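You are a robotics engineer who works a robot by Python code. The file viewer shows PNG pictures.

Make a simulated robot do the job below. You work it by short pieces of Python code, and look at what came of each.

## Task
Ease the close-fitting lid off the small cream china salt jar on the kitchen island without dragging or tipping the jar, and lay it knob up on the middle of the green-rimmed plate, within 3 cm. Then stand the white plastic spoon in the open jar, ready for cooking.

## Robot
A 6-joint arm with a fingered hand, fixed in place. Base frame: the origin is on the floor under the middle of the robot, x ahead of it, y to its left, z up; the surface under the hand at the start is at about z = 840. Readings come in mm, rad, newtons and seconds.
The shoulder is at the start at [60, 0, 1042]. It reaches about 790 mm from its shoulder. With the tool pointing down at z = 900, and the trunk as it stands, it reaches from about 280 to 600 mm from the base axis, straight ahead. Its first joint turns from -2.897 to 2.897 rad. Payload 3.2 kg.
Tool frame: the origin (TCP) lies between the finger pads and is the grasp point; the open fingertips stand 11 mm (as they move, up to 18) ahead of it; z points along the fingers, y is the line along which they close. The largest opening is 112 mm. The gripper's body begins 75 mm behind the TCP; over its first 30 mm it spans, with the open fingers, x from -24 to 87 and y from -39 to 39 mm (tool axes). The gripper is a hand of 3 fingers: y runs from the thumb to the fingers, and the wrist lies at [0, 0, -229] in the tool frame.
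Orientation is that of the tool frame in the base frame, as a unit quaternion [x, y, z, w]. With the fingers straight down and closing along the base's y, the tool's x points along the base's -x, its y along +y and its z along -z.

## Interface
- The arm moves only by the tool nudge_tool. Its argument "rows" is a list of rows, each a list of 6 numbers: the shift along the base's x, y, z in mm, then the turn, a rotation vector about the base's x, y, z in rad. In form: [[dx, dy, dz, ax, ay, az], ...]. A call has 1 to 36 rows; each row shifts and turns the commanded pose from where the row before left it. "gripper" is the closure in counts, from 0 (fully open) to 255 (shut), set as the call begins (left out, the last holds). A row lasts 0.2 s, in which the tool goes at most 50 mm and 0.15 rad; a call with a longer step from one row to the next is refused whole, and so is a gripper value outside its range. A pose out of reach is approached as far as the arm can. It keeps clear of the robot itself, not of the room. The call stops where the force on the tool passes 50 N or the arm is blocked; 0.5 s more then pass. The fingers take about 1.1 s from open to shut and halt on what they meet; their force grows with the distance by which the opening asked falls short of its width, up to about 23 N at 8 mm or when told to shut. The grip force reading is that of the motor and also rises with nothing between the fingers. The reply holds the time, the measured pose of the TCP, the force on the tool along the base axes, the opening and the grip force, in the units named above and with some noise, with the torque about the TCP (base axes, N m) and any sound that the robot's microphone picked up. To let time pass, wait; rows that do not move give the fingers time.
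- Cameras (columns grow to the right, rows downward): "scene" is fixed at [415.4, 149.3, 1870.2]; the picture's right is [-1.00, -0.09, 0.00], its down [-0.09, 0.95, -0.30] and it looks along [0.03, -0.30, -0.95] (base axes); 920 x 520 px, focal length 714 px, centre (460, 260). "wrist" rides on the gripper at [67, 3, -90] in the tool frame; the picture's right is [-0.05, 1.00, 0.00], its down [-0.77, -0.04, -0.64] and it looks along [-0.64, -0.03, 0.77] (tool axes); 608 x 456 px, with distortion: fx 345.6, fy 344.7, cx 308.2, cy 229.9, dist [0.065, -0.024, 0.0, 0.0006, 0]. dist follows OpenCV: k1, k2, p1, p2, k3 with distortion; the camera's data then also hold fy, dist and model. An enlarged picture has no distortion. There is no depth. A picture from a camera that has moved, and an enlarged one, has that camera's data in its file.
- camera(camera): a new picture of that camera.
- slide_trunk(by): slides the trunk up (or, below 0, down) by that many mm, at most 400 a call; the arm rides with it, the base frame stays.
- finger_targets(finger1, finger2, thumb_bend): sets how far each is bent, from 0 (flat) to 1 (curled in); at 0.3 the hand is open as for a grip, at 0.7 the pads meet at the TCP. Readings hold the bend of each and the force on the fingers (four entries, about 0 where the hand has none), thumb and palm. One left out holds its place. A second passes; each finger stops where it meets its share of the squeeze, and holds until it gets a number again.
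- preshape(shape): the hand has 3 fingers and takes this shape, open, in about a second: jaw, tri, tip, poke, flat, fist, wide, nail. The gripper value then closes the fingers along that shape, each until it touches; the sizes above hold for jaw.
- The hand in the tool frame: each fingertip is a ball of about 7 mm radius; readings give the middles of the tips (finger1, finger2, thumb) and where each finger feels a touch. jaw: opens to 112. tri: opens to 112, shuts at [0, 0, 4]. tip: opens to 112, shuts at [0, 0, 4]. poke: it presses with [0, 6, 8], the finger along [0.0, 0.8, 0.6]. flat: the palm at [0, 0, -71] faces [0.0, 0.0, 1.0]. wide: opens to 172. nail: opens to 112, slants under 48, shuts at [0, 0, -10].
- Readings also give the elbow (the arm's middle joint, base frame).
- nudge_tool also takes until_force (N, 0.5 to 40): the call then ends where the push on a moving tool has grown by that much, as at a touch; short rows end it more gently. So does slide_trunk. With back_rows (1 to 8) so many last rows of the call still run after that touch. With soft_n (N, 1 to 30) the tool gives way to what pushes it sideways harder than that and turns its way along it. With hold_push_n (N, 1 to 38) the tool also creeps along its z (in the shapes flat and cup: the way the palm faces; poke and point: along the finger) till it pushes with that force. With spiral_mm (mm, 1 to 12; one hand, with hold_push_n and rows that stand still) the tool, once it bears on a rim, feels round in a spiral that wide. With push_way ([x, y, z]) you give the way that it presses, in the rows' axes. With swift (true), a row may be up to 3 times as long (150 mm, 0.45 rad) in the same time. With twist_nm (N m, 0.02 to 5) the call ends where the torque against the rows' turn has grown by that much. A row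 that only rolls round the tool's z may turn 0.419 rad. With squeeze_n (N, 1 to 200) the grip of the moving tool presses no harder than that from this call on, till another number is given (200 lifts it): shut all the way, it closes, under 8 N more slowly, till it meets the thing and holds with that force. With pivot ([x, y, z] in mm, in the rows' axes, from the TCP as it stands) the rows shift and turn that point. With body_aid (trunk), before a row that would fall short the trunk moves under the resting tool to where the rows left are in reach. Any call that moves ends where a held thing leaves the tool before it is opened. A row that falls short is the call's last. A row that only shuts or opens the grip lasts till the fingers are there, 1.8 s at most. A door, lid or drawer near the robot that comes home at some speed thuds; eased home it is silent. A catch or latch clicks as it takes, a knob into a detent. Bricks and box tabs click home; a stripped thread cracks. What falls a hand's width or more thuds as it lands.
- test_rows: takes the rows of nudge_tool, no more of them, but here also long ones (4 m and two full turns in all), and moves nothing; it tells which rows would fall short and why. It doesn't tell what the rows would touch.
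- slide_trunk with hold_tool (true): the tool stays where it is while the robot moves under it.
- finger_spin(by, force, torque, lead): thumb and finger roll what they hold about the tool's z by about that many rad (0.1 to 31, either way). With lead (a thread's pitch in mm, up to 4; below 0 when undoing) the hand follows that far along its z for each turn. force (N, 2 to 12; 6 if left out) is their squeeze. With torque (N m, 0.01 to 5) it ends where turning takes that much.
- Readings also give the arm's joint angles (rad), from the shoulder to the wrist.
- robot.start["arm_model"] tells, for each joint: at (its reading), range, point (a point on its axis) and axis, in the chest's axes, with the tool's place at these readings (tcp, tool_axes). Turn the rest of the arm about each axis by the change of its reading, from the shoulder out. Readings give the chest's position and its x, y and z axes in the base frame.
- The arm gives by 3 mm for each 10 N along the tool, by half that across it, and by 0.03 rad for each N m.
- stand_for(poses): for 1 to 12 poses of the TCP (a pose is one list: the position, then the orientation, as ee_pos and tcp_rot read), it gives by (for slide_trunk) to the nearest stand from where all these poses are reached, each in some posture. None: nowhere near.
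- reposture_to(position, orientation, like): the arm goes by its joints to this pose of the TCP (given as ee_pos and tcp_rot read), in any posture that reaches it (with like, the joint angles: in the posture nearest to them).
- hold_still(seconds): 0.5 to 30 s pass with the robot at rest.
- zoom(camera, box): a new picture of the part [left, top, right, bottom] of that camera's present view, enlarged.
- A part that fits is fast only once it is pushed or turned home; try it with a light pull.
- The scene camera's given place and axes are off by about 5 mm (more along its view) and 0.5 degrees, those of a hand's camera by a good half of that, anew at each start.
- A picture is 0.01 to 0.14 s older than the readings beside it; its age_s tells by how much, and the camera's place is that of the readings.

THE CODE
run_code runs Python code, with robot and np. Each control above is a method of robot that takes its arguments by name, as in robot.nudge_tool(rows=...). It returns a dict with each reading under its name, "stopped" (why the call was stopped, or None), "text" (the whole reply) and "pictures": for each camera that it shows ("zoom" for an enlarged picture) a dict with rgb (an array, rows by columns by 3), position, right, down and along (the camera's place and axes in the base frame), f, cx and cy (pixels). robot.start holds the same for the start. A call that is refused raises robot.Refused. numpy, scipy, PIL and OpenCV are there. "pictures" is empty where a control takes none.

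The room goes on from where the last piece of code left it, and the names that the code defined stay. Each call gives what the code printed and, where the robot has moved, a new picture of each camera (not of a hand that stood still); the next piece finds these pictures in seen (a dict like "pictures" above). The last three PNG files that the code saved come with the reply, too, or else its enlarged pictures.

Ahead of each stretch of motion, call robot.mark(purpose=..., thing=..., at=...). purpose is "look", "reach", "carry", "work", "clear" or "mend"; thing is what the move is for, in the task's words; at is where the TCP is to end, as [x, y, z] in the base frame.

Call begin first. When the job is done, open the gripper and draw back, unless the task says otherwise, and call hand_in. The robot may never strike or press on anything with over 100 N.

Request:
begin()

```text
The code runs in /workdir/runs/start0.
t: 0.0
ee_pos: [357.4, 50.8, 1106.7]
tcp_rot: [0.001, 1.0, 0.001, 0.0]
wrist_force: [0.5, 0.6, -1.1]
moment: [-0.01, -0.03, -0.01]
width: 112.0
finger_force: 0.0
shape: jaw
bend: [0.3, 0.3, 0.3]
finger forces: [0.1, 0.0, 0.0, 0.1, 0.0, 0.0]
fingertips: [[10.3, 62.2, 5.2], [-11.2, 62.2, 5.0], [0.0, -63.4, 4.5]]
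joint angles: [-0.169, 0.016, 0.0, 1.691, -0.527, 1.723, -1.927]
elbow: [94.2, 5.6, 1337.1]
trunk travel left (down, up): [-525.0, 65.0]
chest position: [0.1, 0.7, 1042.4]
chest axes: [[1.0, -0.0004, 0.0], [0.0004, 1.0, -0.0001], [0.0, 0.0001, 1.0]]
at 0 s; pictures: scene, wrist
```

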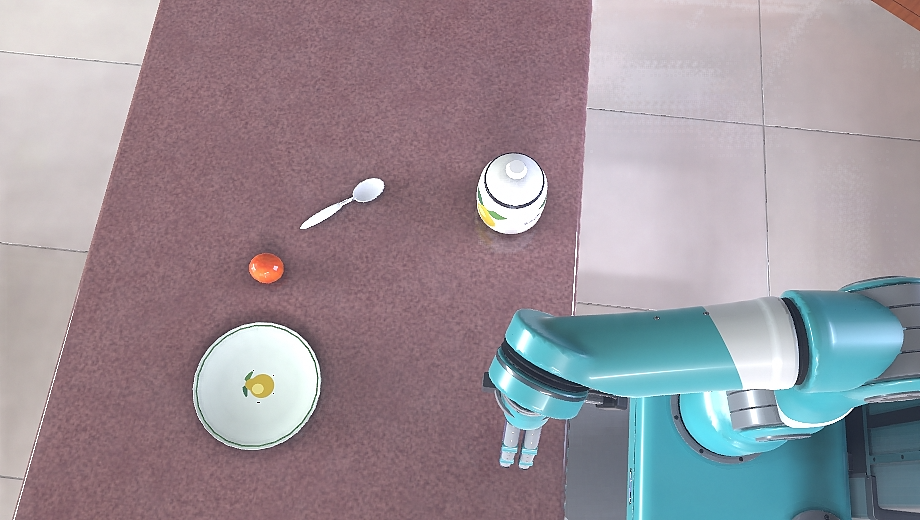

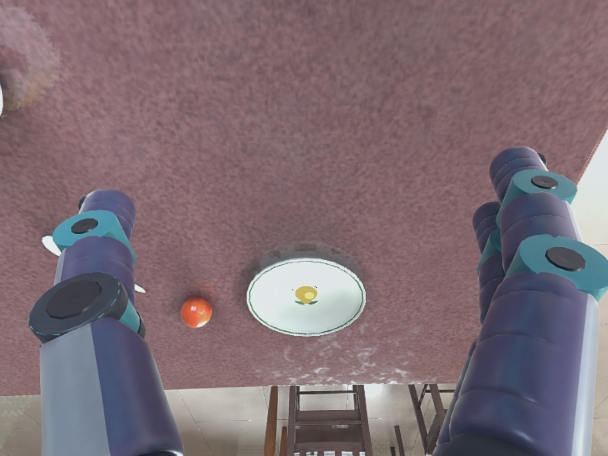

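```python
import numpy as np, json
from PIL import Image
s=robot.start
print(s.keys())
for k,v in s['pictures'].items():
    print(k,{a:b for a,b in v.items() if a!='rgb'})
print(s['arm_model'])
print(s['text'])
z1=robot.zoom(camera='scene',box=[452,135,572,255])
z2=robot.zoom(camera='scene',box=[285,150,405,250])
z3=robot.zoom(camera='scene',box=[180,305,340,465])
for z in (z1,z2,z3):
    p=z['pictures']['zoom']; print({a:b for a,b in p.items() if a!='rgb'},p['rgb'].shape)
```

```text
dict_keys(['stopped', 'text', 't', 'ee_pos', 'tcp_rot', 'wrist_force', 'moment', 'width', 'finger_force', 'shape', 'bend', 'finger forces', 'fingertips', 'joint angles', 'elbow', 'trunk travel left (down, up)', 'chest position', 'chest axes', 'pictures', 'arm_model'])
scene {'position': array([ 415.4,  149.3, 1870.2]), 'right': array([-0.9956, -0.0942,  0.    ]), 'down': array([-0.0898,  0.9486, -0.3036]), 'along': array([ 0.0286, -0.3023, -0.9528]), 'f': 714.3, 'cx': 460.0, 'cy': 260.0, 'age_s': 0.092}
wrist {'position': array([ 290.8,   55.8, 1196.2]), 'right': array([4.780e-02, 9.988e-01, 9.000e-04]), 'down': array([ 0.7698, -0.0374,  0.6372]), 'along': array([ 0.6365, -0.0298, -0.7706]), 'f': 345.6, 'cx': 308.2, 'cy': 229.9, 'fy': 344.7, 'dist': array([ 0.065 , -0.024 ,  0.    ,  0.0006,  0.    ]), 'model': 'radial', 'age_s': 0.015}
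{'at': [-0.17, 0.01623, 0.0, 1.6914, -0.52622, 1.72212, -1.92684], 'range': [[-2.86234, 2.86234], [-1.46608, 2.05949], [0.0, 0.0], [0.03491, 2.56563], [-2.86234, 2.86234], [-2.86234, 2.86234], [-3.00197, 3.00197]], 'point': [[60.0, -0.1, -152.2], [60.0, -0.1, 0.1], [61.5, 0.2, 88.8], [98.2, 6.4, 295.2], [184.4, 21.2, 317.4], [357.8, 51.0, 293.2], [357.8, 51.1, 223.2]], 'axis': [[0.0, 0.0001, -1.0], [-0.1691, 0.9856, 0.0001], [0.0, 0.0, 0.0], [-0.1691, 0.9856, 0.0001], [0.9764, 0.1676, -0.1364], [0.3033, 0.8118, -0.499], [0.0006, 0.0012, -1.0]], 'slides': [False, False, False, False, False, False, False], 'tcp': [357.9, 51.3, 64.5], 'tool_axes': [[-1.0, 0.0014, -0.0006], [0.0014, 1.0, 0.0012], [0.0006, 0.0012, -1.0]]}
t: 0.0
ee_pos: [357.4, 50.8, 1106.7]
tcp_rot: [0.001, 1.0, 0.001, 0.0]
wrist_force: [0.5, 0.6, -1.1]
moment: [-0.01, -0.03, -0.01]
width: 112.0
finger_force: 0.0
shape: jaw
bend: [0.3, 0.3, 0.3]
finger forces: [0.1, 0.0, 0.0, 0.1, 0.0, 0.0]
fingertips: [[10.3, 62.2, 5.2], [-11.2, 62.2, 5.0], [0.0, -63.4, 4.5]]
joint angles: [-0.169, 0.016, 0.0, 1.691, -0.527, 1.723, -1.927]
elbow: [94.2, 5.6, 1337.1]
trunk travel left (down, up): [-525.0, 65.0]
chest position: [0.1, 0.7, 1042.4]
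chest axes: [[1.0, -0.0004, 0.0], [0.0004, 1.0, -0.0001], [0.0, 0.0001, 1.0]]
{'position': array([ 415.4,  149.3, 1870.2]), 'right': array([-0.9956, -0.0942,  0.    ]), 'down': array([-0.0898,  0.9486, -0.3036]), 'along': array([ 0.0286, -0.3023, -0.9528]), 'f': 3095.5, 'cx': 234.7, 'cy': 541.7, 'age_s': 0.092} (520, 920, 3)
{'position': array([ 415.4,  149.3, 1870.2]), 'right': array([-0.9956, -0.0942,  0.    ]), 'down': array([-0.0898,  0.9486, -0.3036]), 'along': array([ 0.0286, -0.3023, -0.9528]), 'f': 3714.6, 'cx': 1058.0, 'cy': 572.0, 'age_s': 0.092} (520, 920, 3)
{'position': array([ 415.4,  149.3, 1870.2]), 'right': array([-0.9956, -0.0942,  0.    ]), 'down': array([-0.0898,  0.9486, -0.3036]), 'along': array([ 0.0286, -0.3023, -0.9528]), 'f': 2321.6, 'cx': 1110.0, 'cy': -146.2, 'age_s': 0.092} (520, 920, 3)
at 0 s; pictures: 002_zoom.png, 003_zoom.png, 004_zoom.png
```

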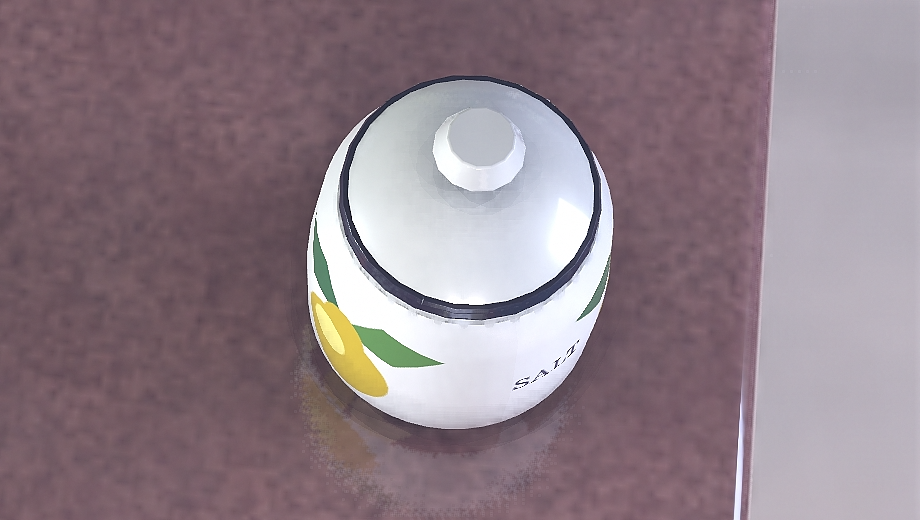

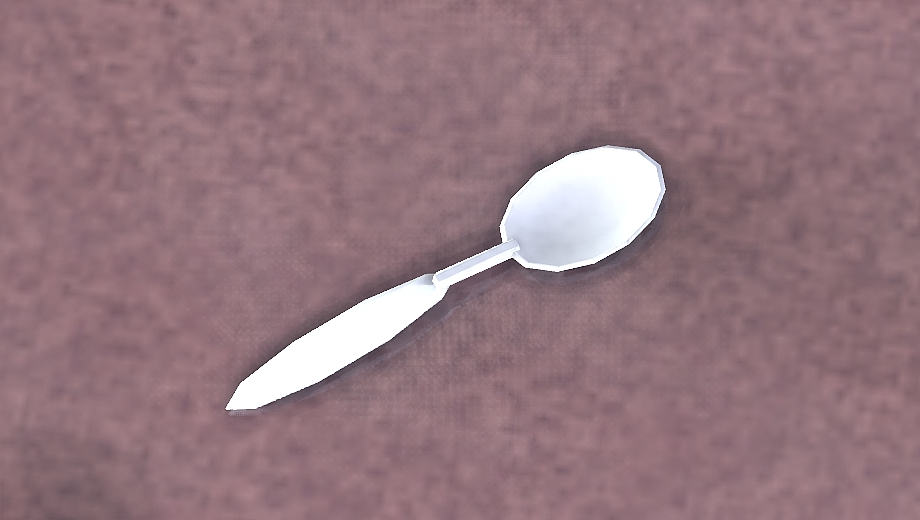

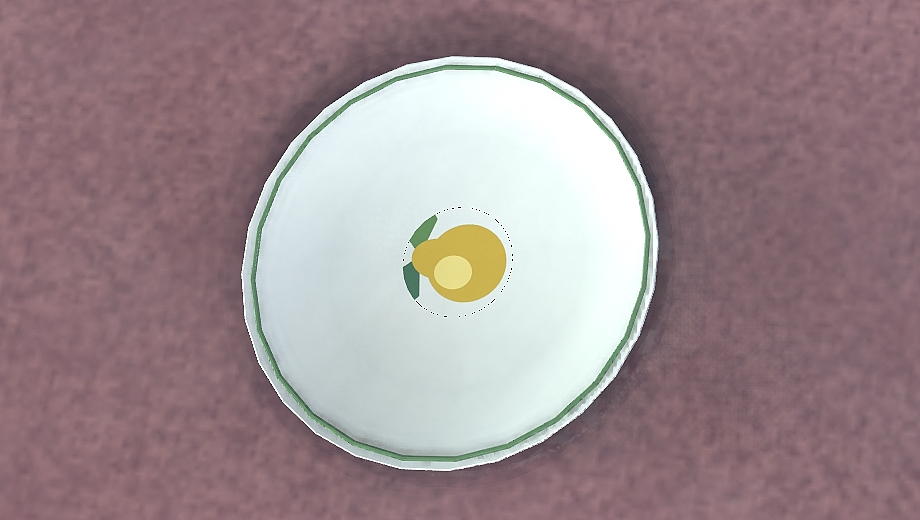

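```python
import cv2
from scipy.spatial.transform import Rotation as Rot
np.set_printoptions(precision=2,suppress=True)
def ray(p,u,v):
    x=(u-p['cx'])/p['f']; y=(v-p['cy'])/p.get('fy',p['f'])
    if 'dist' in p:
        K=np.array([[p['f'],0,p['cx']],[0,p['fy'],p['cy']],[0,0,1.]])
        x,y=cv2.undistortPoints(np.array([[[u,v]]],float),K,np.array(p['dist']))[0,0]
    d=np.array(p['along'])+x*np.array(p['right'])+y*np.array(p['down'])
    return np.array(p['position'],float),d/np.linalg.norm(d)
def onz(p,u,v,z):
    o,d=ray(p,u,v); return o+d*(z-o[2])/d[2]
def proj(p,P):
    P=np.atleast_2d(P)-p['position']
    c=np.stack([P@p['right'],P@p['down'],P@p['along']],1)
    x=c[:,0]/c[:,2];y=c[:,1]/c[:,2]
    if 'dist' in p:
        k1,k2,p1,p2,k3=p['dist'];r=x*x+y*y;g=1+k1*r+k2*r*r+k3*r**3
        x,y=x*g+2*p1*x*y+p2*(r+2*x*x),y*g+p1*(r+2*y*y)+2*p2*x*y
    return np.stack([p['cx']+p['f']*x,p['cy']+p.get('fy',p['f'])*y],1)
def tri(obs):
    A=np.zeros((3,3));b=np.zeros(3);R=[]
    for p,u,v in obs:
        o,d=ray(p,u,v);M=np.eye(3)-np.outer(d,d);A+=M;b+=M@o;R.append((o,M))
    X=np.linalg.solve(A,b)
    return X,[round(float(np.linalg.norm(M@(X-o))),2) for o,M in R]
S0=s['pictures']['scene'];W0=s['pictures']['wrist']
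Z1,Z2,Z3=[z['pictures']['zoom'] for z in (z1,z2,z3)]
print('tomato',tri([(S0,266.5,268),(W0,196.5,312)]))
print('lemon',tri([(Z3,469,263),(W0,306.5,293.5)]))
print('handle tip',tri([(Z2,227,408),(W0,145,292)]))
print('plate centre',onz(Z3,458,262,845))
for uv in [(227,408),(340,340),(440,281),(515,247),(583,208),(660,168)]: print(uv,onz(Z2,*uv,847))
for z in (920,940,960): print(z,onz(Z1,480,136,z),onz(Z1,470,190,z), onz(Z1,339,195,z),onz(Z1,601,195,z))
print(onz(Z1,455,428,840))
z4=robot.zoom(camera='wrist',box=[230,240,390,350])
z5=robot.zoom(camera='wrist',box=[20,200,220,340])
z6=robot.zoom(camera='scene',box=[467,147,557,237])
```

```text
tomato (array([ 729.47, -136.23,  857.33]), [3.63, 3.63])
lemon (array([708.68,  35.78, 844.92]), [2.36, 2.36])
handle tip (array([ 692.3 , -207.34,  845.31]), [4.34, 4.34])
plate centre [713.34  38.18 845.  ]
(227, 408) [ 693.47 -202.63  847.  ]
(340, 340) [ 663.74 -226.89  847.  ]
(440, 281) [ 637.08 -248.23  847.  ]
(515, 247) [ 616.45 -261.12  847.  ]
(583, 208) [ 597.98 -275.49  847.  ]
(660, 168) [ 576.75 -290.53  847.  ]
920 [ 375.3  -302.47  920.  ] [ 377.24 -282.43  920.  ] [ 420.69 -276.49  920.  ] [ 333.54 -284.74  920.  ]
940 [ 376.15 -292.96  940.  ] [ 378.05 -273.34  940.  ] [ 420.58 -267.53  940.  ] [ 335.26 -275.6   940.  ]
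960 [ 376.99 -283.45  960.  ] [ 378.85 -264.25  960.  ] [ 420.46 -258.57  960.  ] [ 336.99 -266.46  960.  ]
[ 372.78 -226.88  840.  ]
at 0 s; pictures: 005_zoom.png, 006_zoom.png, 007_zoom.png
```

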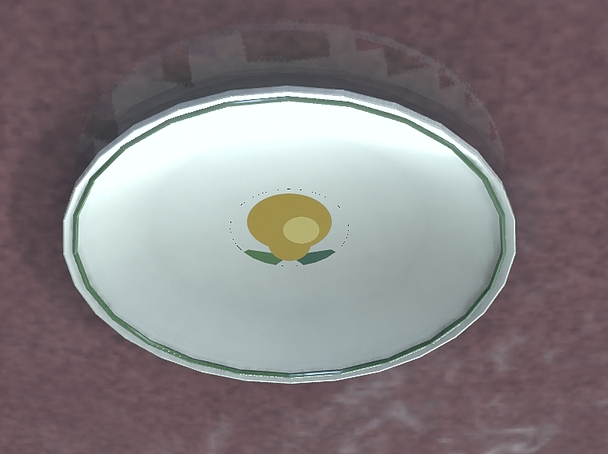

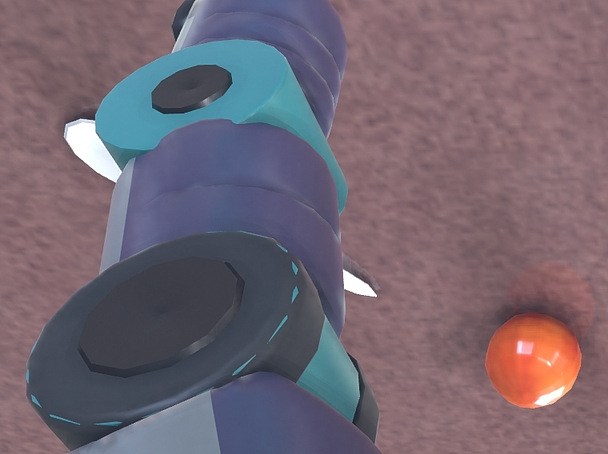

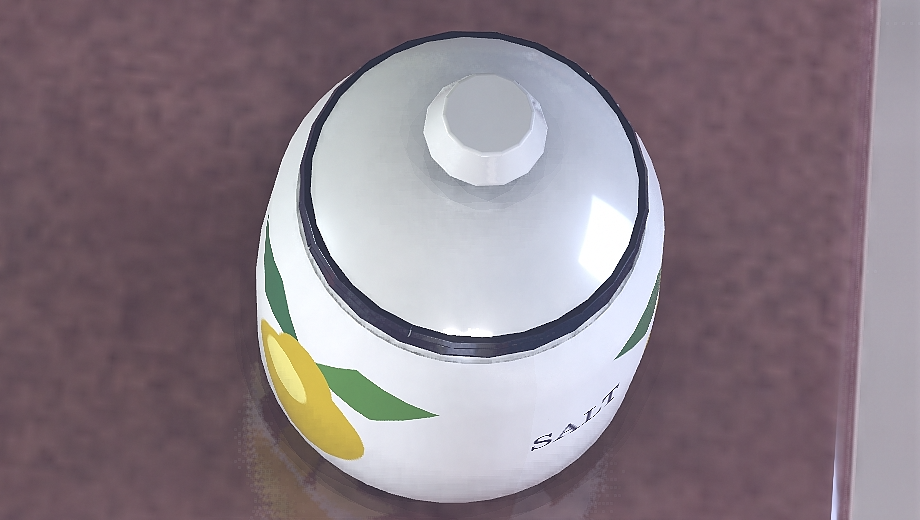

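```python
am=s['arm_model']
AT=np.array(am['at']);RG=np.array(am['range']);PT=np.array(am['point']);AX=np.array(am['axis'])
T0=np.array(am['tcp']);R0=np.array(am['tool_axes']).T
def fk(q,chest=(0,0,1042.4),full=False):
    R=np.eye(3);t=np.zeros(3);pts=[]
    for i in range(7):
        pts.append(R@PT[i]+t+chest)
        if i==2: continue
        Ri=Rot.from_rotvec(AX[i]/np.linalg.norm(AX[i])*(q[i]-AT[i])).as_matrix()
        t=R@(PT[i]-Ri@PT[i])+t;R=R@Ri
    if full: return R@T0+t+chest,R@R0,np.array(pts)
    return R@T0+t+chest,R@R0
from scipy.optimize import least_squares
IDX=[0,1,3,4,5,6]
def ik(P,R,q0,chest=(0,0,1042.4)):
    def f(x):
        q=np.zeros(7);q[IDX]=x;p,r=fk(q,chest)
        return np.r_[p-P,200*Rot.from_matrix(r@R.T).as_rotvec()]
    x0=np.clip(np.array(q0)[IDX],RG[IDX,0]+1e-4,RG[IDX,1]-1e-4)
    r=least_squares(f,x0,bounds=(RG[IDX,0],RG[IDX,1]))
    q=np.zeros(7);q[IDX]=r.x
    return q,np.linalg.norm(r.fun)
def lean(az,th,top=True):
    # fingers lean th deg from straight down toward azimuth az; top: camera on the upper side
    a=np.radians(az);t=np.radians(th);u=np.array([np.cos(a),np.sin(a),0]);up=np.array([0,0,1.])
    z=u*np.sin(t)-up*np.cos(t);x=u*np.cos(t)+up*np.sin(t)
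    if not top:x=-x
    return np.stack([x,np.cross(z,x),z],1)
def quat(R): return Rot.from_matrix(R).as_quat().tolist()
for top in (True,False):
  for th in (20,22,24,26,28,30,33,36):
    r=robot.stand_for(poses=[[711,37,880]+quat(lean(3,th,top))])
    print(top,th,r['text'][:200].replace('\n',' | '))
for th in (16,18,20,22,24,26):
    r=robot.stand_for(poses=[[650,-238,848]+quat(lean(-22,th,True))])
    print('spoon',th,r['text'][:200].replace('\n',' | '))
```

```text
True 20 by: None
True 22 by: None
True 24 by: None
True 26 by: None
True 28 by: None
True 30 by: None
True 33 by: 0.0
True 36 by: 0.0
False 20 by: None
False 22 by: None
False 24 by: None
False 26 by: None
False 28 by: None
False 30 by: None
False 33 by: 0.0
False 36 by: 0.0
spoon 16 by: None
spoon 18 by: None
spoon 20 by: None
spoon 22 by: None
spoon 24 by: None
spoon 26 by: None
at 0 s; pictures: scene, wrist
```

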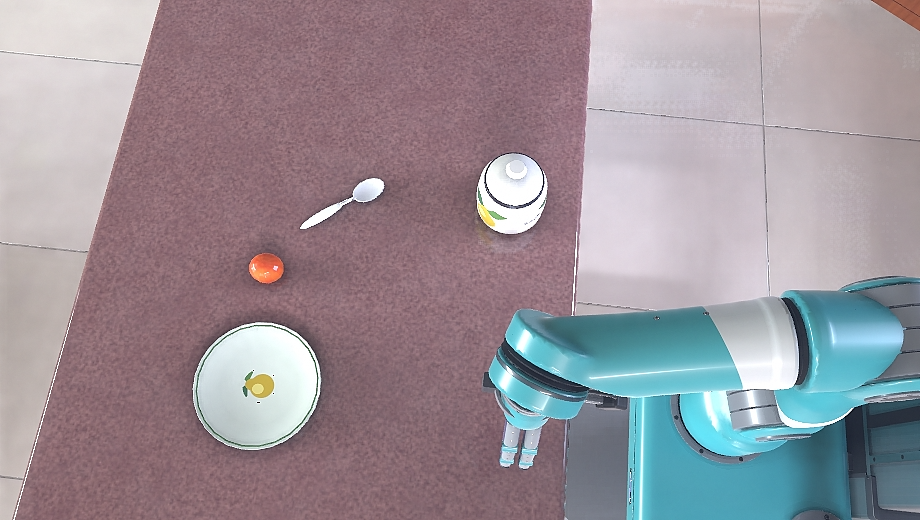

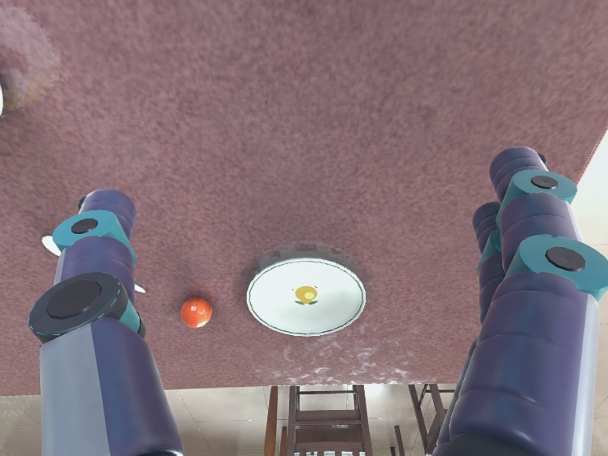

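```python
CP=np.array(s['ee_pos']);CR=Rot.from_quat(s['tcp_rot']).as_matrix()
def rows_to(wps,P=None,R=None):
    P=CP.copy() if P is None else P;R=CR.copy() if R is None else R;out=[]
    for p,r in wps:
        p=np.array(p,float)
        out.append(np.r_[p-P,Rot.from_matrix(r@R.T).as_rotvec()].tolist());P,R=p,r
    return out
for th in (22,25,27,29,31,33):
    R=lean(3,th,False);P=np.array([711,37,880.])
    r=robot.test_rows(rows=rows_to([([500,37,950],R),(P,R)]))
    print(th,np.linalg.norm(P-229*R[:,2]-[60,0,1042.4]).round(1),ik(P,R,AT),r['text'][:400].replace('\n',' | '))
for th in (18,20,22,24,26,28):
    R=lean(-22,th,False);P=np.array([650,-238,848.])
    r=robot.test_rows(rows=rows_to([([500,-200,950],R),(P,R)]))
    print(th,np.linalg.norm(P-229*R[:,2]-[60,0,1042.4]).round(1),ik(P,R,AT),r['text'][:400].replace('\n',' | '))
```

```text
22 568.5 (array([-0.06,  1.37,  0.  ,  0.24, -0.37,  1.33, -1.94]), np.float64(5.095131252624031)) would fall short: row 2 (row 2: the arm is stretched; short by 9.0 mm and 0.0 rad; no clear posture reaches the last pose from here; it does with the tool turned by [0.017, -0.262, 0.0] rad about the base axes; with body_aid the robot looks for a place from which the rows are in reach) | fingertips at the last pose, as now bent (base frame): [[701.0, 99.0, 871.0], [719.0, 100.0, 879.0], [716.0, -25.
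25 557.1 (array([-0.06,  1.27,  0.  ,  0.48, -0.31,  1.13, -1.87]), np.float64(2.4549454359302056e-13)) every row is in reach | fingertips at the last pose, as now bent (base frame): [[701.0, 99.0, 871.0], [719.0, 100.0, 879.0], [716.0, -25.0, 876.0]]
27 549.7 (array([-0.06,  1.19,  0.  ,  0.65, -0.26,  0.97, -1.82]), np.float64(2.624049428388074e-13)) every row is in reach | fingertips at the last pose, as now bent (base frame): [[702.0, 99.0, 871.0], [719.0, 100.0, 880.0], [717.0, -25.0, 876.0]]
29 542.4 (array([-0.06,  1.15,  0.  ,  0.76, -0.23,  0.85, -1.79]), np.float64(3.3180794513490033e-13)) every row is in reach | fingertips at the last pose, as now bent (base frame): [[702.0, 99.0, 870.0], [719.0, 100.0, 880.0], [717.0, -25.0, 876.0]]
31 535.2 (array([-0.06,  1.11,  0.  ,  0.85, -0.2 ,  0.74, -1.75]), np.float64(7.212550229034206e-11)) every row is in reach | fingertips at the last pose, as now bent (base frame): [[702.0, 99.0, 870.0], [719.0, 100.0, 881.0], [717.0, -25.0, 876.0]]
33 528.2 (array([-0.06,  1.08,  0.  ,  0.93, -0.17,  0.64, -1.73]), np.float64(2.3190589408392547e-13)) every row is in reach | fingertips at the last pose, as now bent (base frame): [[703.0, 99.0, 870.0], [719.0, 100.0, 881.0], [717.0, -25.0, 876.0]]
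18 565.9 (array([ 0.38,  1.42,  0.  ,  0.24, -0.39,  1.36, -1.96]), np.float64(3.32193229825784)) would fall short: row 2 (row 2: the arm is stretched; short by 6.0 mm and 0.0 rad; no clear posture reaches the last pose from here; it does with the tool turned by [-0.105, -0.244, 0.0] rad about the base axes; with body_aid the robot looks for a place from which the rows are in reach) | fingertips at the last pose, as now bent (base frame): [[666.0, -177.0, 840.0], [684.0, -184.0, 846.0], [628.0, 
20 558.3 (array([ 0.38,  1.33,  0.  ,  0.44, -0.33,  1.2 , -1.9 ]), np.float64(2.5723013179197403e-13)) every row is in reach | fingertips at the last pose, as now bent (base frame): [[667.0, -177.0, 840.0], [684.0, -184.0, 846.0], [628.0, -296.0, 844.0]]
22 550.7 (array([ 0.38,  1.24,  0.  ,  0.63, -0.28,  1.04, -1.85]), np.float64(5.328420818824101e-13)) every row is in reach | fingertips at the last pose, as now bent (base frame): [[667.0, -177.0, 839.0], [684.0, -184.0, 847.0], [628.0, -296.0, 844.0]]
24 543.3 (array([ 0.38,  1.19,  0.  ,  0.75, -0.24,  0.91, -1.81]), np.float64(2.862483281320056e-13)) every row is in reach | fingertips at the last pose, as now bent (base frame): [[667.0, -177.0, 839.0], [684.0, -184.0, 847.0], [628.0, -296.0, 844.0]]
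26 535.9 (array([ 0.38,  1.15,  0.  ,  0.84, -0.21,  0.8 , -1.78]), np.float64(3.52891684882779e-13)) every row is in reach | fingertips at the last pose, as now bent (base frame): [[667.0, -177.0, 839.0], [684.0, -184.0, 848.0], [629.0, -297.0, 844.0]]
28 528.7 (array([ 0.38,  1.12,  0.  ,  0.93, -0.18,  0.7 , -1.75]), np.float64(1.0327276776605924e-12)) every row is in reach | fingertips at the last pose, as now bent (base frame): [[668.0, -178.0, 839.0], [684.0, -184.0, 848.0], [629.0, -297.0, 844.0]]
at 0 s; pictures: scene, wrist
```

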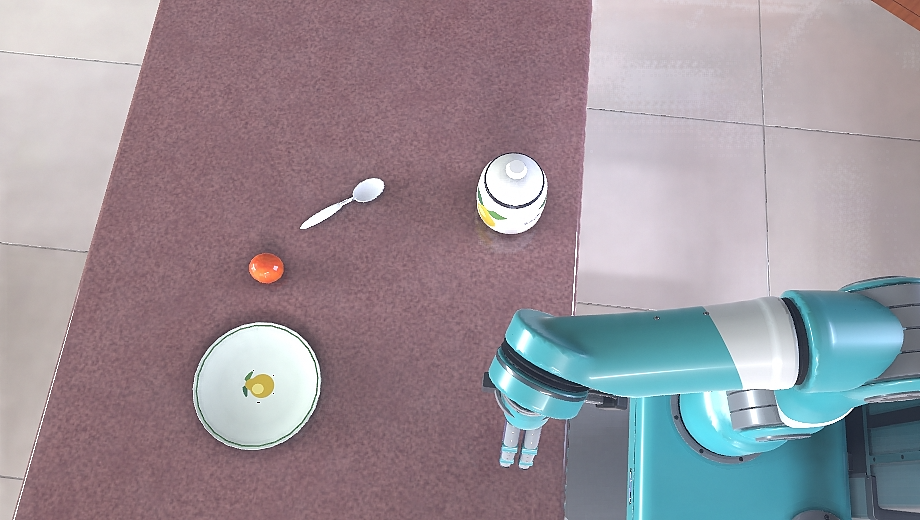

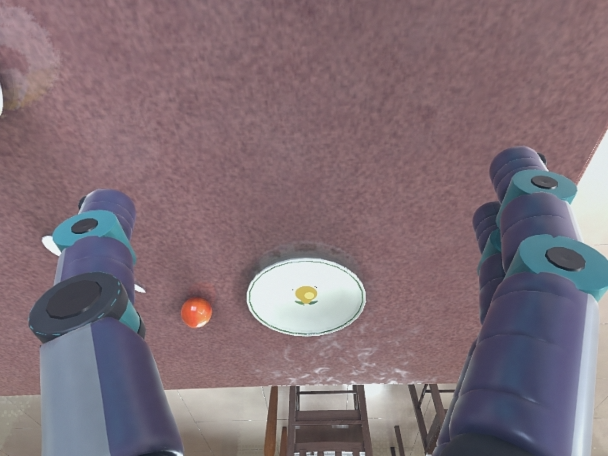

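```python
from scipy.spatial.transform import Slerp
from scipy.interpolate import CubicSpline, PchipInterpolator
LAST=s
def show(r):
    for k in ('stopped','t','ee_pos','tcp_rot','wrist_force','moment','width','finger_force','bend','finger forces','fingertips','joint angles','chest position'):
        if k in r: print(k,r[k])
    for k in r:
        if k not in s and k!='pictures': print(k,r[k])
def path(wps,step=35,ang=0.12,n=None,ease=True):
    Ps=np.array([CP]+[np.array(p,float) for p,_ in wps]);Rs=Rot.from_matrix(np.array([CR]+[r for _,r in wps]))
    c=[max(np.linalg.norm(Ps[i+1]-Ps[i])/step,(Rs[i+1]*Rs[i].inv()).magnitude()/ang,1e-3) for i in range(len(wps))]
    t=np.r_[0,np.cumsum(c)];fp=PchipInterpolator(t,Ps);fr=Slerp(t,Rs)
    if n is None:n=int(np.ceil(t[-1]))+(2 if ease else 0)
    while True:
        w=np.ones(n)
        if ease and n>=4:w[0]=w[-1]=0.35;w[1]=w[-2]=0.75
        u=np.clip(np.cumsum(w)/w.sum()*t[-1],0,t[-1])
        pts=[(fp(a),fr(a).as_matrix()) for a in u];rows=rows_to(pts)
        A=np.array(rows)
        if np.linalg.norm(A[:,:3],axis=1).max()<49 and np.linalg.norm(A[:,3:],axis=1).max()<0.149:break
        n+=1
    return rows,pts
def meas(r): return np.array(r['ee_pos'],float),Rot.from_quat(r['tcp_rot']).as_matrix()
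def run(rows,**kw):
    global CP,CR,LAST
    r=robot.nudge_tool(rows=[[float(a) for a in x] for x in rows],**kw)
    for x in rows:
        CP=CP+np.array(x[:3]);CR=Rot.from_rotvec(x[3:]).as_matrix()@CR
    p,R=meas(r)
    if r['stopped']:CP,CR=p,R
    print('cmd',CP,'err',p-CP,Rot.from_matrix(R@CR.T).as_rotvec()*57.3)
    LAST=r;return r
def check(pts,q=None):
    q=np.array(LAST['joint angles'] if q is None else q)
    for p,R in pts:
        q,e=ik(p,R,q,np.array(LAST['chest position']));print(p.round(0),q,round(e,1))
RL=lean(-28,28,False)
KN=np.array([378,-267,978.])
pre=KN-105*RL[:,2]
rows,pts=path([(pre,RL)])
check(pts);print(robot.test_rows(rows=rows)['text'])
robot.mark(purpose='reach',thing='lid of the salt jar',at=pre.tolist())
r=run(rows,gripper=105);show(r)
```

```text
[ 357.   40. 1105.] [-0.13 -0.01  0.    1.72 -0.52  1.69 -1.93] 0.0
[ 355.   16. 1102.] [-0.06 -0.05  0.    1.78 -0.5   1.62 -1.93] 0.0
[ 352.  -16. 1098.] [ 0.04 -0.1   0.    1.85 -0.47  1.52 -1.93] 0.0
[ 350.  -48. 1095.] [ 0.15 -0.14  0.    1.91 -0.44  1.42 -1.95] 0.0
[ 347.  -81. 1091.] [ 0.26 -0.16  0.    1.96 -0.39  1.33 -1.98] 0.0
[ 345. -113. 1087.] [ 0.38 -0.17  0.    1.99 -0.34  1.23 -2.02] 0.0
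[ 342. -145. 1083.] [ 0.5  -0.17  0.    2.02 -0.27  1.13 -2.07] 0.0
[ 340. -177. 1079.] [ 0.61 -0.15  0.    2.04 -0.19  1.03 -2.13] 0.0
[ 337. -209. 1075.] [ 0.72 -0.12  0.    2.04 -0.1   0.94 -2.19] 0.0
[ 335. -233. 1072.] [ 0.79 -0.1   0.    2.04 -0.03  0.88 -2.24] 0.0
[ 334. -244. 1071.] [ 0.82 -0.08  0.    2.04  0.01  0.85 -2.27] 0.0
every row is in reach
fingertips at the last pose, as now bent (base frame): [[358.0, -185.0, 1061.0], [374.0, -194.0, 1071.0], [307.0, -300.0, 1067.0]]
cmd [ 334.48 -243.86 1070.71] err [-1.08  0.36  0.29] [-0.13  0.25  0.04]
stopped None
t 2.8
ee_pos [333.4, -243.5, 1071.0]
tcp_rot [0.234, 0.942, -0.06, 0.233]
wrist_force [-0.2, -0.9, 0.1]
moment [0.04, 0.02, 0.02]
width 65.0
finger_force 0.1
bend [0.47, 0.47, 0.47]
finger forces [0.0, 0.1, 0.0, 0.0, 0.0, 0.0]
fingertips [[10.5, 39.6, 4.6], [-10.2, 38.7, 4.2], [0.9, -39.8, 4.2]]
joint angles [0.819, -0.087, 0.0, 2.044, -0.003, 0.853, -2.255]
chest position [-0.0, 0.7, 1042.4]
joints allow a turn about the tool's z of [5.236, -0.698]
at 3 s; pictures: scene, wrist
```

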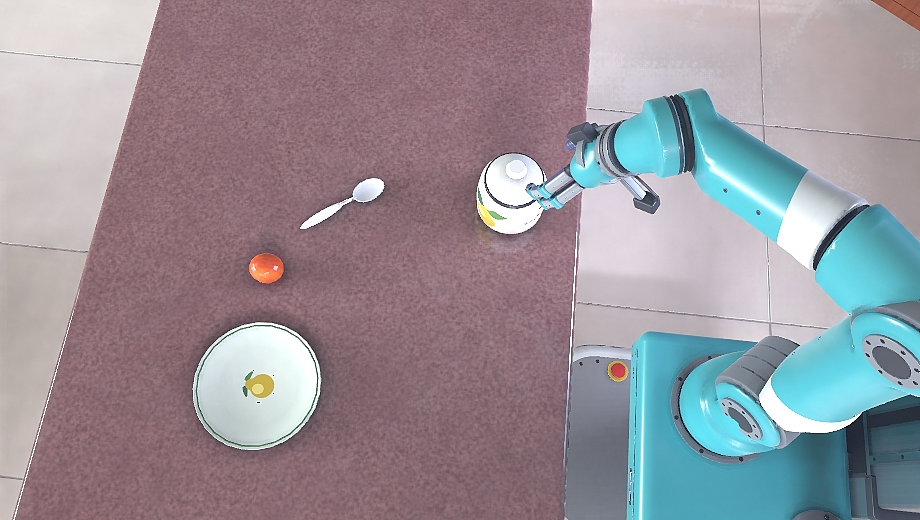

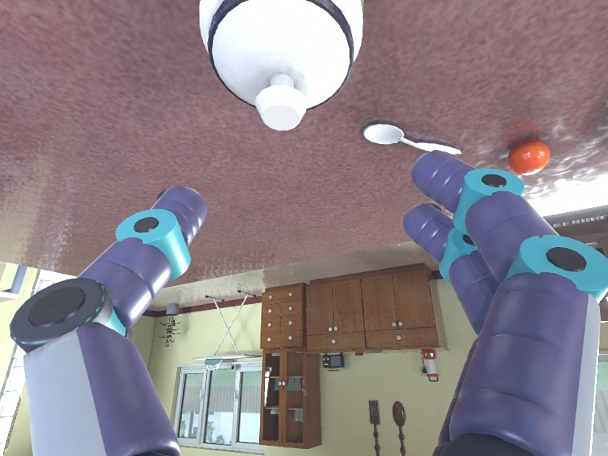

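```python
W1=seen['wrist'];S1=seen['scene'];r1=r
a=robot.zoom(camera='wrist',box=[190,0,380,142])['pictures']['zoom']
b=robot.zoom(camera='wrist',box=[355,100,475,180])['pictures']['zoom']
c=robot.zoom(camera='wrist',box=[230,60,332,136])['pictures']['zoom']
A1,B1,C1=a,b,c
Z6=z6['pictures']['zoom']
for p in (a,b,c,Z6):print({k:v for k,v in p.items() if k!='rgb'})
```

```text
{'position': array([ 244.9, -191.4, 1119.4]), 'right': array([0.51, 0.86, 0.02]), 'down': array([ 0.33, -0.21,  0.92]), 'along': array([ 0.8 , -0.46, -0.39]), 'f': 1116.0, 'cx': 377.8, 'cy': 727.6, 'age_s': 0.044}
{'position': array([ 244.9, -191.4, 1119.4]), 'right': array([0.51, 0.86, 0.02]), 'down': array([ 0.33, -0.21,  0.92]), 'along': array([ 0.8 , -0.46, -0.39]), 'f': 1782.2, 'cx': -239.1, 'cy': 686.8, 'age_s': 0.044}
{'position': array([ 244.9, -191.4, 1119.4]), 'right': array([0.51, 0.86, 0.02]), 'down': array([ 0.33, -0.21,  0.92]), 'along': array([ 0.8 , -0.46, -0.39]), 'f': 2073.8, 'cx': 466.0, 'cy': 1011.5, 'age_s': 0.044}
{'position': array([ 415.4,  149.3, 1870.2]), 'right': array([-1.  , -0.09,  0.  ]), 'down': array([-0.09,  0.95, -0.3 ]), 'along': array([ 0.03, -0.3 , -0.95]), 'f': 4127.3, 'cx': 159.6, 'cy': 652.9, 'age_s': 0.092}
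at 3 s; pictures: 047_zoom.png, 048_zoom.png, 049_zoom.png
```

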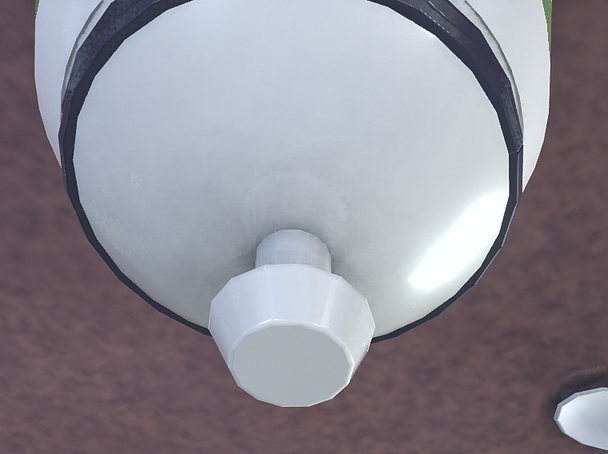

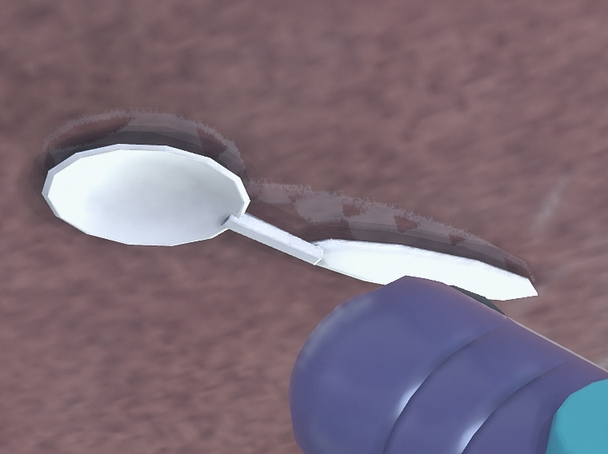

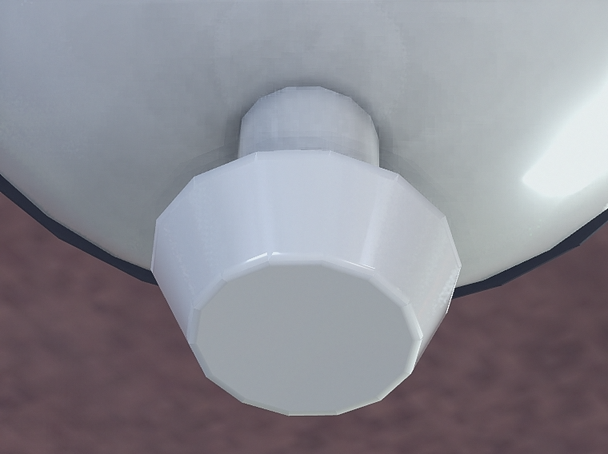

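```python
Z4=z4['pictures']['zoom'];Z5=z5['pictures']['zoom']
OBS={'knob':[(Z6,488,113),(C1,306,337)],
 'bowl':[(Z2,583,208),(B1,146,195)],
 'j1':[(Z2,515,246),(B1,232,220)],
 'j2':[(Z2,438,279),(B1,320,256)],
 'tip':[(Z2,227,408),(B1,538,294),(Z5,379,296)],
 'tomato':[(S0,266.5,268),(Z5,533,361),(W1,529,157)],
 'pc':[(Z3,458,262),(Z4,289.5,227.5)],
 'ph':[(Z3,453,272),(Z4,301,230)]}
for k,v in OBS.items():print(k,tri(v))
def isscene(p):return abs(p['position'][2]-1870.2)<1
def corr(p,x):
    e=x[:6] if isscene(p) else x[6:12]
    B=np.stack([p['right'],p['down'],p['along']],1)
    B2=B@Rot.from_rotvec(np.radians(e[3:])).as_matrix()
    q=dict(p);q['position']=np.array(p['position'])+B@e[:3];q['right'],q['down'],q['along']=B2.T
    return q
def bundle(OBS,extra=None):
    ks=list(OBS);x0=np.r_[np.zeros(12),np.concatenate([tri(OBS[k])[0] for k in ks])]
    def f(x):
        res=list(x[:12]/np.array([3,3,5,.3,.3,.3,1.8,1.8,2.5,.2,.2,.2]))
        for i,k in enumerate(ks):
            X=x[12+3*i:15+3*i]
            for p,u,v in OBS[k]:
                d=np.linalg.norm(X-p['position'])
                sig=(0.5 if isscene(p) else 0.4+d*0.0015)*p['f']/d
                res+=list((proj(corr(p,x),X)[0]-[u,v])/sig)
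        if extra:res+=list(extra(x,{k:x[12+3*i:15+3*i] for i,k in enumerate(ks)}))
        return np.array(res)
    r=least_squares(f,x0);C=np.sqrt(np.diag(np.linalg.inv(r.jac.T@r.jac)))
    print('cams',r.x[:12],'cost',r.cost)
    out={}
    for i,k in enumerate(ks):out[k]=r.x[12+3*i:15+3*i];print(k,out[k],C[12+3*i:15+3*i])
    return r.x[:12],out
XC,PTS=bundle(OBS)
K=PTS['knob']
def circle(c,r,n=48):
    t=np.linspace(0,2*np.pi,n);return np.stack([c[0]+r*np.cos(t),c[1]+r*np.sin(t),np.full(n,c[2])],1)
def fitcirc(p,uv,axis):
    p=corr(p,XC)
    f=lambda x:[np.linalg.norm(onz(p,u,v,x[0])[:2]-axis[:2])-x[1] for u,v in uv]
    r=least_squares(f,[axis[2]-10,15]);return r.x,np.abs(r.fun).max()
print('top',fitcirc(C1,[(190,345),(423,335),(270,258),(290,416),(410,373),(200,295)],K))
print('wide',fitcirc(C1,[(156,221),(193,177),(256,152),(331,150),(399,173),(446,216),(461,265)],K))
print('neck foot',fitcirc(C1,[(241,120),(262,96),(290,87),(320,87),(350,98),(373,122)],K))
print('lid edge',fitcirc(A1,[(77,124),(75,168),(83,213),(133,288),(190,323),(440,308),(497,240),(510,153),(490,70),(435,15),(125,35)],K))
```

```text
knob (array([ 376.54, -279.35,  979.33]), [4.89, 4.89])
bowl (array([ 599.66, -282.45,  840.48]), [3.94, 3.94])
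j1 (array([ 618.02, -267.19,  842.26]), [3.59, 3.59])
j2 (array([ 638.4 , -251.98,  846.67]), [2.85, 2.85])
tip (array([ 694.42, -208.77,  842.26]), [4.32, 1.54, 2.91])
tomato (array([ 729.63, -136.49,  857.07]), [3.79, 4.02, 0.84])
pc (array([714.2 ,  35.27, 842.82]), [2.67, 2.67])
ph (array([715.5 ,  39.89, 843.24]), [2.61, 2.61])
cams [ 1.48 -1.58 -2.46  0.29  0.26 -0.31  0.98 -0.63  0.99  0.01 -0.09  0.17] cost 4.15504225343163
knob [ 372.86 -280.35  984.32] [2.88 2.83 2.65]
bowl [ 593.49 -283.43  846.73] [3.67 2.8  3.11]
j1 [ 611.67 -268.45  848.38] [3.68 2.73 3.09]
j2 [ 631.96 -253.73  852.63] [3.69 2.68 3.06]
tip [ 689.35 -209.89  845.16] [3.79 2.59 3.11]
tomato [ 724.47 -137.91  859.9 ] [3.77 2.45 3.14]
pc [706.39  32.87 848.46] [3.82 2.35 4.35]
ph [707.63  37.44 848.92] [3.83 2.35 4.36]
top (array([984.82,  10.98]), np.float64(0.36987042564099326))
wide (array([976. ,  14.7]), np.float64(0.33323580836456124))
neck foot (array([960.5 ,   7.01]), np.float64(0.31565929943109783))
lid edge (array([944.2 ,  41.15]), np.float64(1.1967290166652589))
at 3 s; pictures: none, as the robot has not moved
```

```python
RL=lean(-28,25,False)
ring=np.array([373,-280.3,975.])
G=ring+[0,0,-1]-4*RL[:,2]
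pre=G-27*RL[:,2]
rows,pts=path([(pre,RL)],step=22)
robot.mark(purpose='reach',thing='lid of the salt jar',at=G.tolist())
r=run(rows,gripper=130);show(r)
r2=r;W2=robot.camera(camera='wrist')['pictures']['wrist']
uv=proj(corr(W2,XC),K)[0];print(uv)
C2=robot.zoom(camera='wrist',box=[int(uv[0]-70),int(uv[1]-70),int(uv[0]+70),int(uv[1]+35)])['pictures']['zoom']
print(proj(corr(C2,XC),K))
D2=robot.zoom(camera='scene',box=[467,117,587,237])['pictures']['zoom']
```

```text
cmd [ 361.43 -274.15 1002.1 ] err [0.27 1.35 0.7 ] [-0.24 -0.18 -0.02]
stopped None
t 4.5
ee_pos [361.7, -272.8, 1002.8]
tcp_rot [0.236, 0.947, -0.054, 0.212]
wrist_force [0.0, -0.5, 0.0]
moment [-0.02, -0.04, -0.01]
width 54.6
finger_force 0.0
bend [0.51, 0.51, 0.51]
finger forces [0.0, 0.1, 0.0, 0.0, 0.0, 0.1]
fingertips [[9.6, 34.3, 3.9], [-10.1, 34.5, 4.0], [-0.4, -35.8, 3.2]]
joint angles [0.812, 0.15, 0.0, 2.023, 0.089, 0.651, -2.251]
chest position [-0.0, 0.7, 1042.4]
joints allow a turn about the tool's z of [5.236, -0.698]
[300.95 191.33]
[[307.95 303.42]]
at 4 s; pictures: scene, wrist, 052_zoom.png, 053_zoom.png
```

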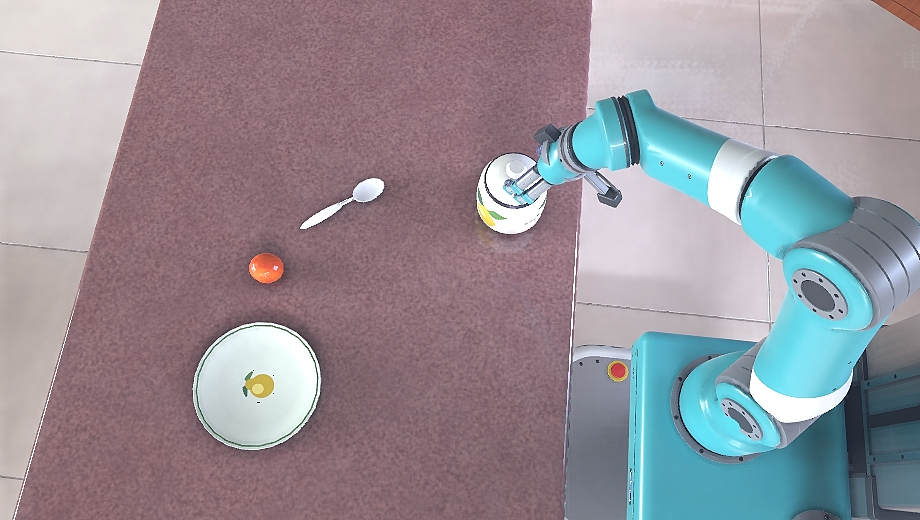

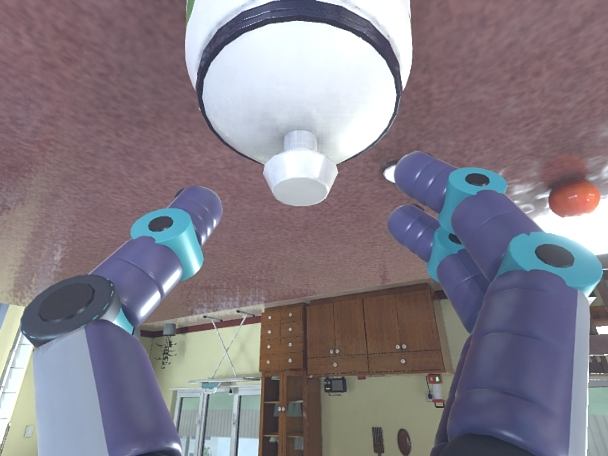

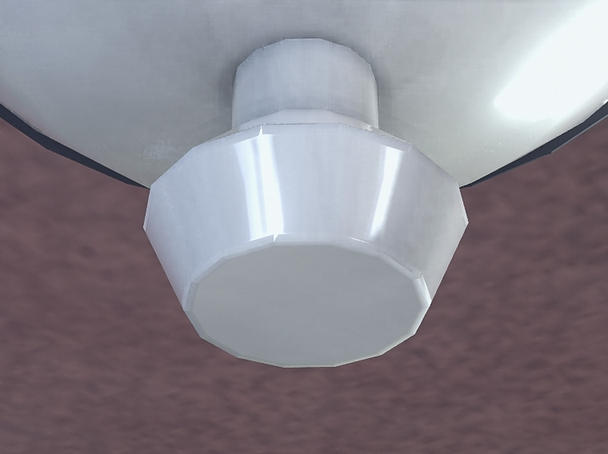

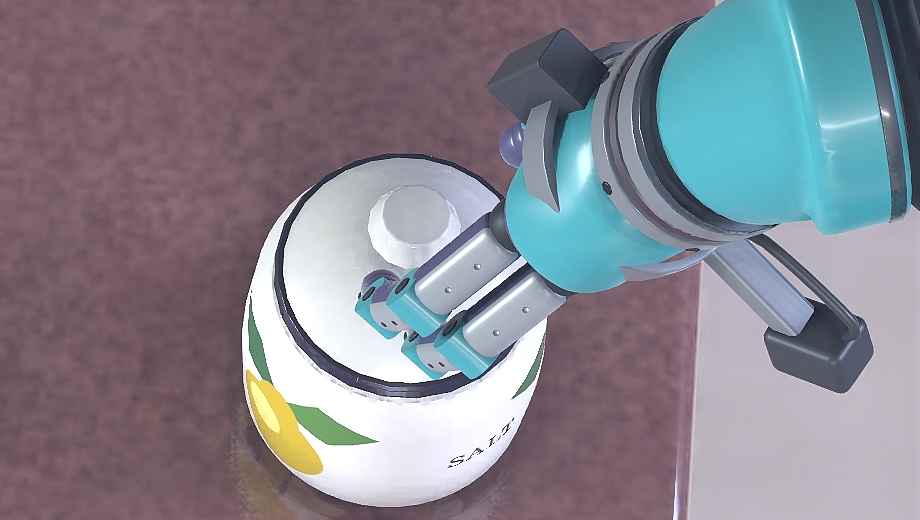

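```python
def tips(r):
    p,R=meas(r);return p+np.array(r['fingertips'])@R.T
def overlay(p,X,name,rad=7,xc=None,pts=None):
    q=corr(p,XC if xc is None else xc);im=np.ascontiguousarray(p['rgb'].copy())
    for x in X:
        d=x-q['position'];n=np.linalg.norm(d);d/=n
        e1=np.cross(d,[0,0,1.]);e1/=np.linalg.norm(e1);e2=np.cross(d,e1)
        t=np.linspace(0,6.283,40)[:,None]
        for u,v in proj(q,x+rad*(np.cos(t)*e1+np.sin(t)*e2)):cv2.circle(im,(int(round(u)),int(round(v))),1,(255,255,0),-1)
    if pts is not None:
        for u,v in proj(q,pts):cv2.circle(im,(int(round(u)),int(round(v))),1,(255,0,0),-1)
    Image.fromarray(im).save(name)
E2=robot.zoom(camera='wrist',box=[360,135,520,255])['pictures']['zoom']
F2=robot.zoom(camera='wrist',box=[120,160,260,265])['pictures']['zoom']
overlay(E2,tips(r2),'a.png');overlay(F2,tips(r2),'b.png');overlay(D2,tips(r2),'c.png')
```

```text
at 4 s; pictures: a.png, b.png, c.png
```

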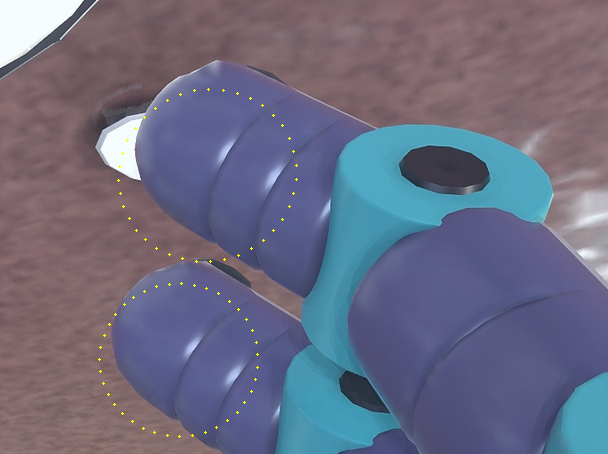

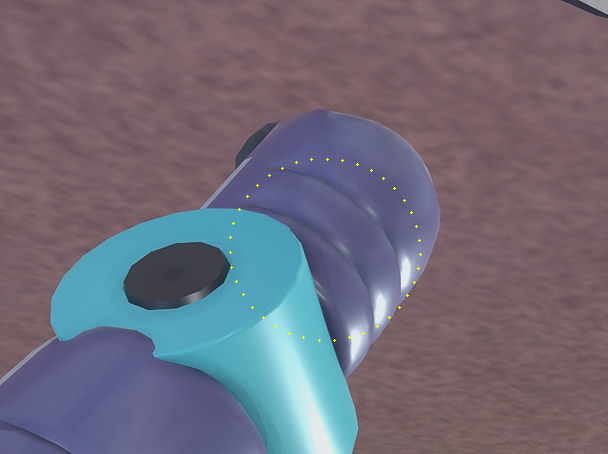

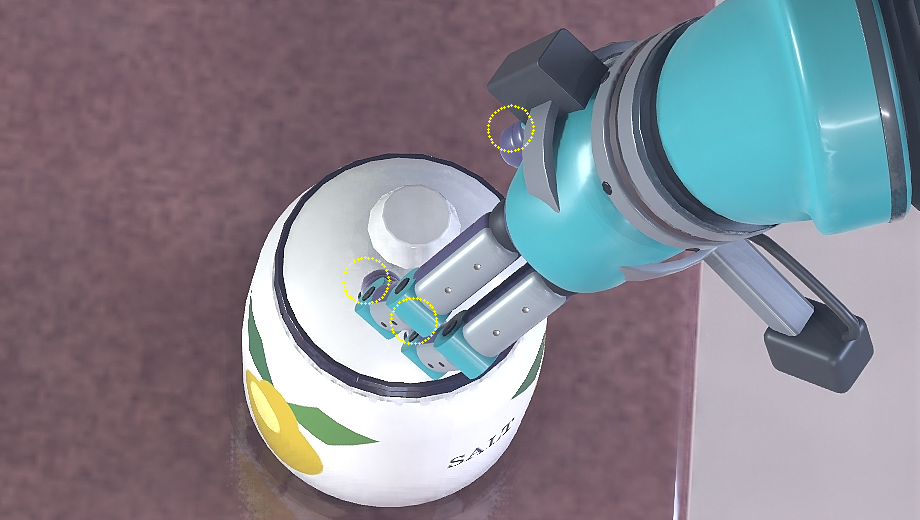

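```python
OBS['knob']=[(Z6,488,113),(C1,306,337),(C2,309,302),(D2,416,216)]
OBS['tomato'].append((W2,574,198))
T2=tips(r2)
KNOWN=[(D2,T2[1],379,292,.8),(D2,T2[2],522,144,.8),(E2,T2[0],220,151,.7),(E2,T2[1],188,340,.7),(F2,T2[2],345,213,.8)]
def extra(x,P):
    res=[]
    for p,X,u,v,sg in KNOWN:
        d=np.linalg.norm(X-p['position']);res+=list((proj(corr(p,x),X)[0]-[u,v])/(sg*p['f']/d))
    return res
XC,PTS=bundle(OBS,extra);K=PTS['knob']
print(np.array(extra(np.r_[XC],PTS)))
print('wide',fitcirc(C2,[(144,228),(152,185),(192,148),(259,126),(340,124),(413,146),(460,185),(468,222)],K))
print('neck foot',fitcirc(C2,[(237,67),(258,48),(285,40),(320,39),(350,48),(373,69)],K))
print('neck top',fitcirc(C2,[(232,130),(250,119),(284,110),(324,110),(358,119),(378,128)],K))
overlay(E2,T2,'a.png');overlay(F2,T2,'b.png');overlay(D2,T2,'c.png')
```

```text
cams [ 0.13 -2.52 -3.1   0.44  0.15 -0.59 -0.16  1.22  1.52 -0.14 -0.1   0.18] cost 8.787677617851449
knob [ 376.89 -284.37  983.29] [0.62 0.65 0.88]
bowl [ 598.17 -286.55  846.39] [1.26 1.23 2.03]
j1 [ 616.26 -271.33  848.27] [1.32 1.23 2.04]
j2 [ 636.46 -256.38  852.76] [1.39 1.24 2.04]
tip [ 693.56 -212.05  845.75] [1.62 1.31 1.97]
tomato [ 728.13 -139.49  860.87] [1.72 1.26 1.75]
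pc [708.74  31.44 850.62] [2.33 1.43 3.12]
ph [709.94  36.01 851.12] [2.34 1.43 3.13]
[-0.59  0.23  0.28 -1.13  0.21 -0.33  0.48 -0.6  -0.6   0.82]
wide (array([975.02,  15.14]), np.float64(0.1270897972819398))
neck foot (array([959.04,   7.23]), np.float64(0.15744588967210138))
neck top (array([968.86,   9.17]), np.float64(0.14015436991806318))
at 4 s; pictures: a.png, b.png, c.png
```

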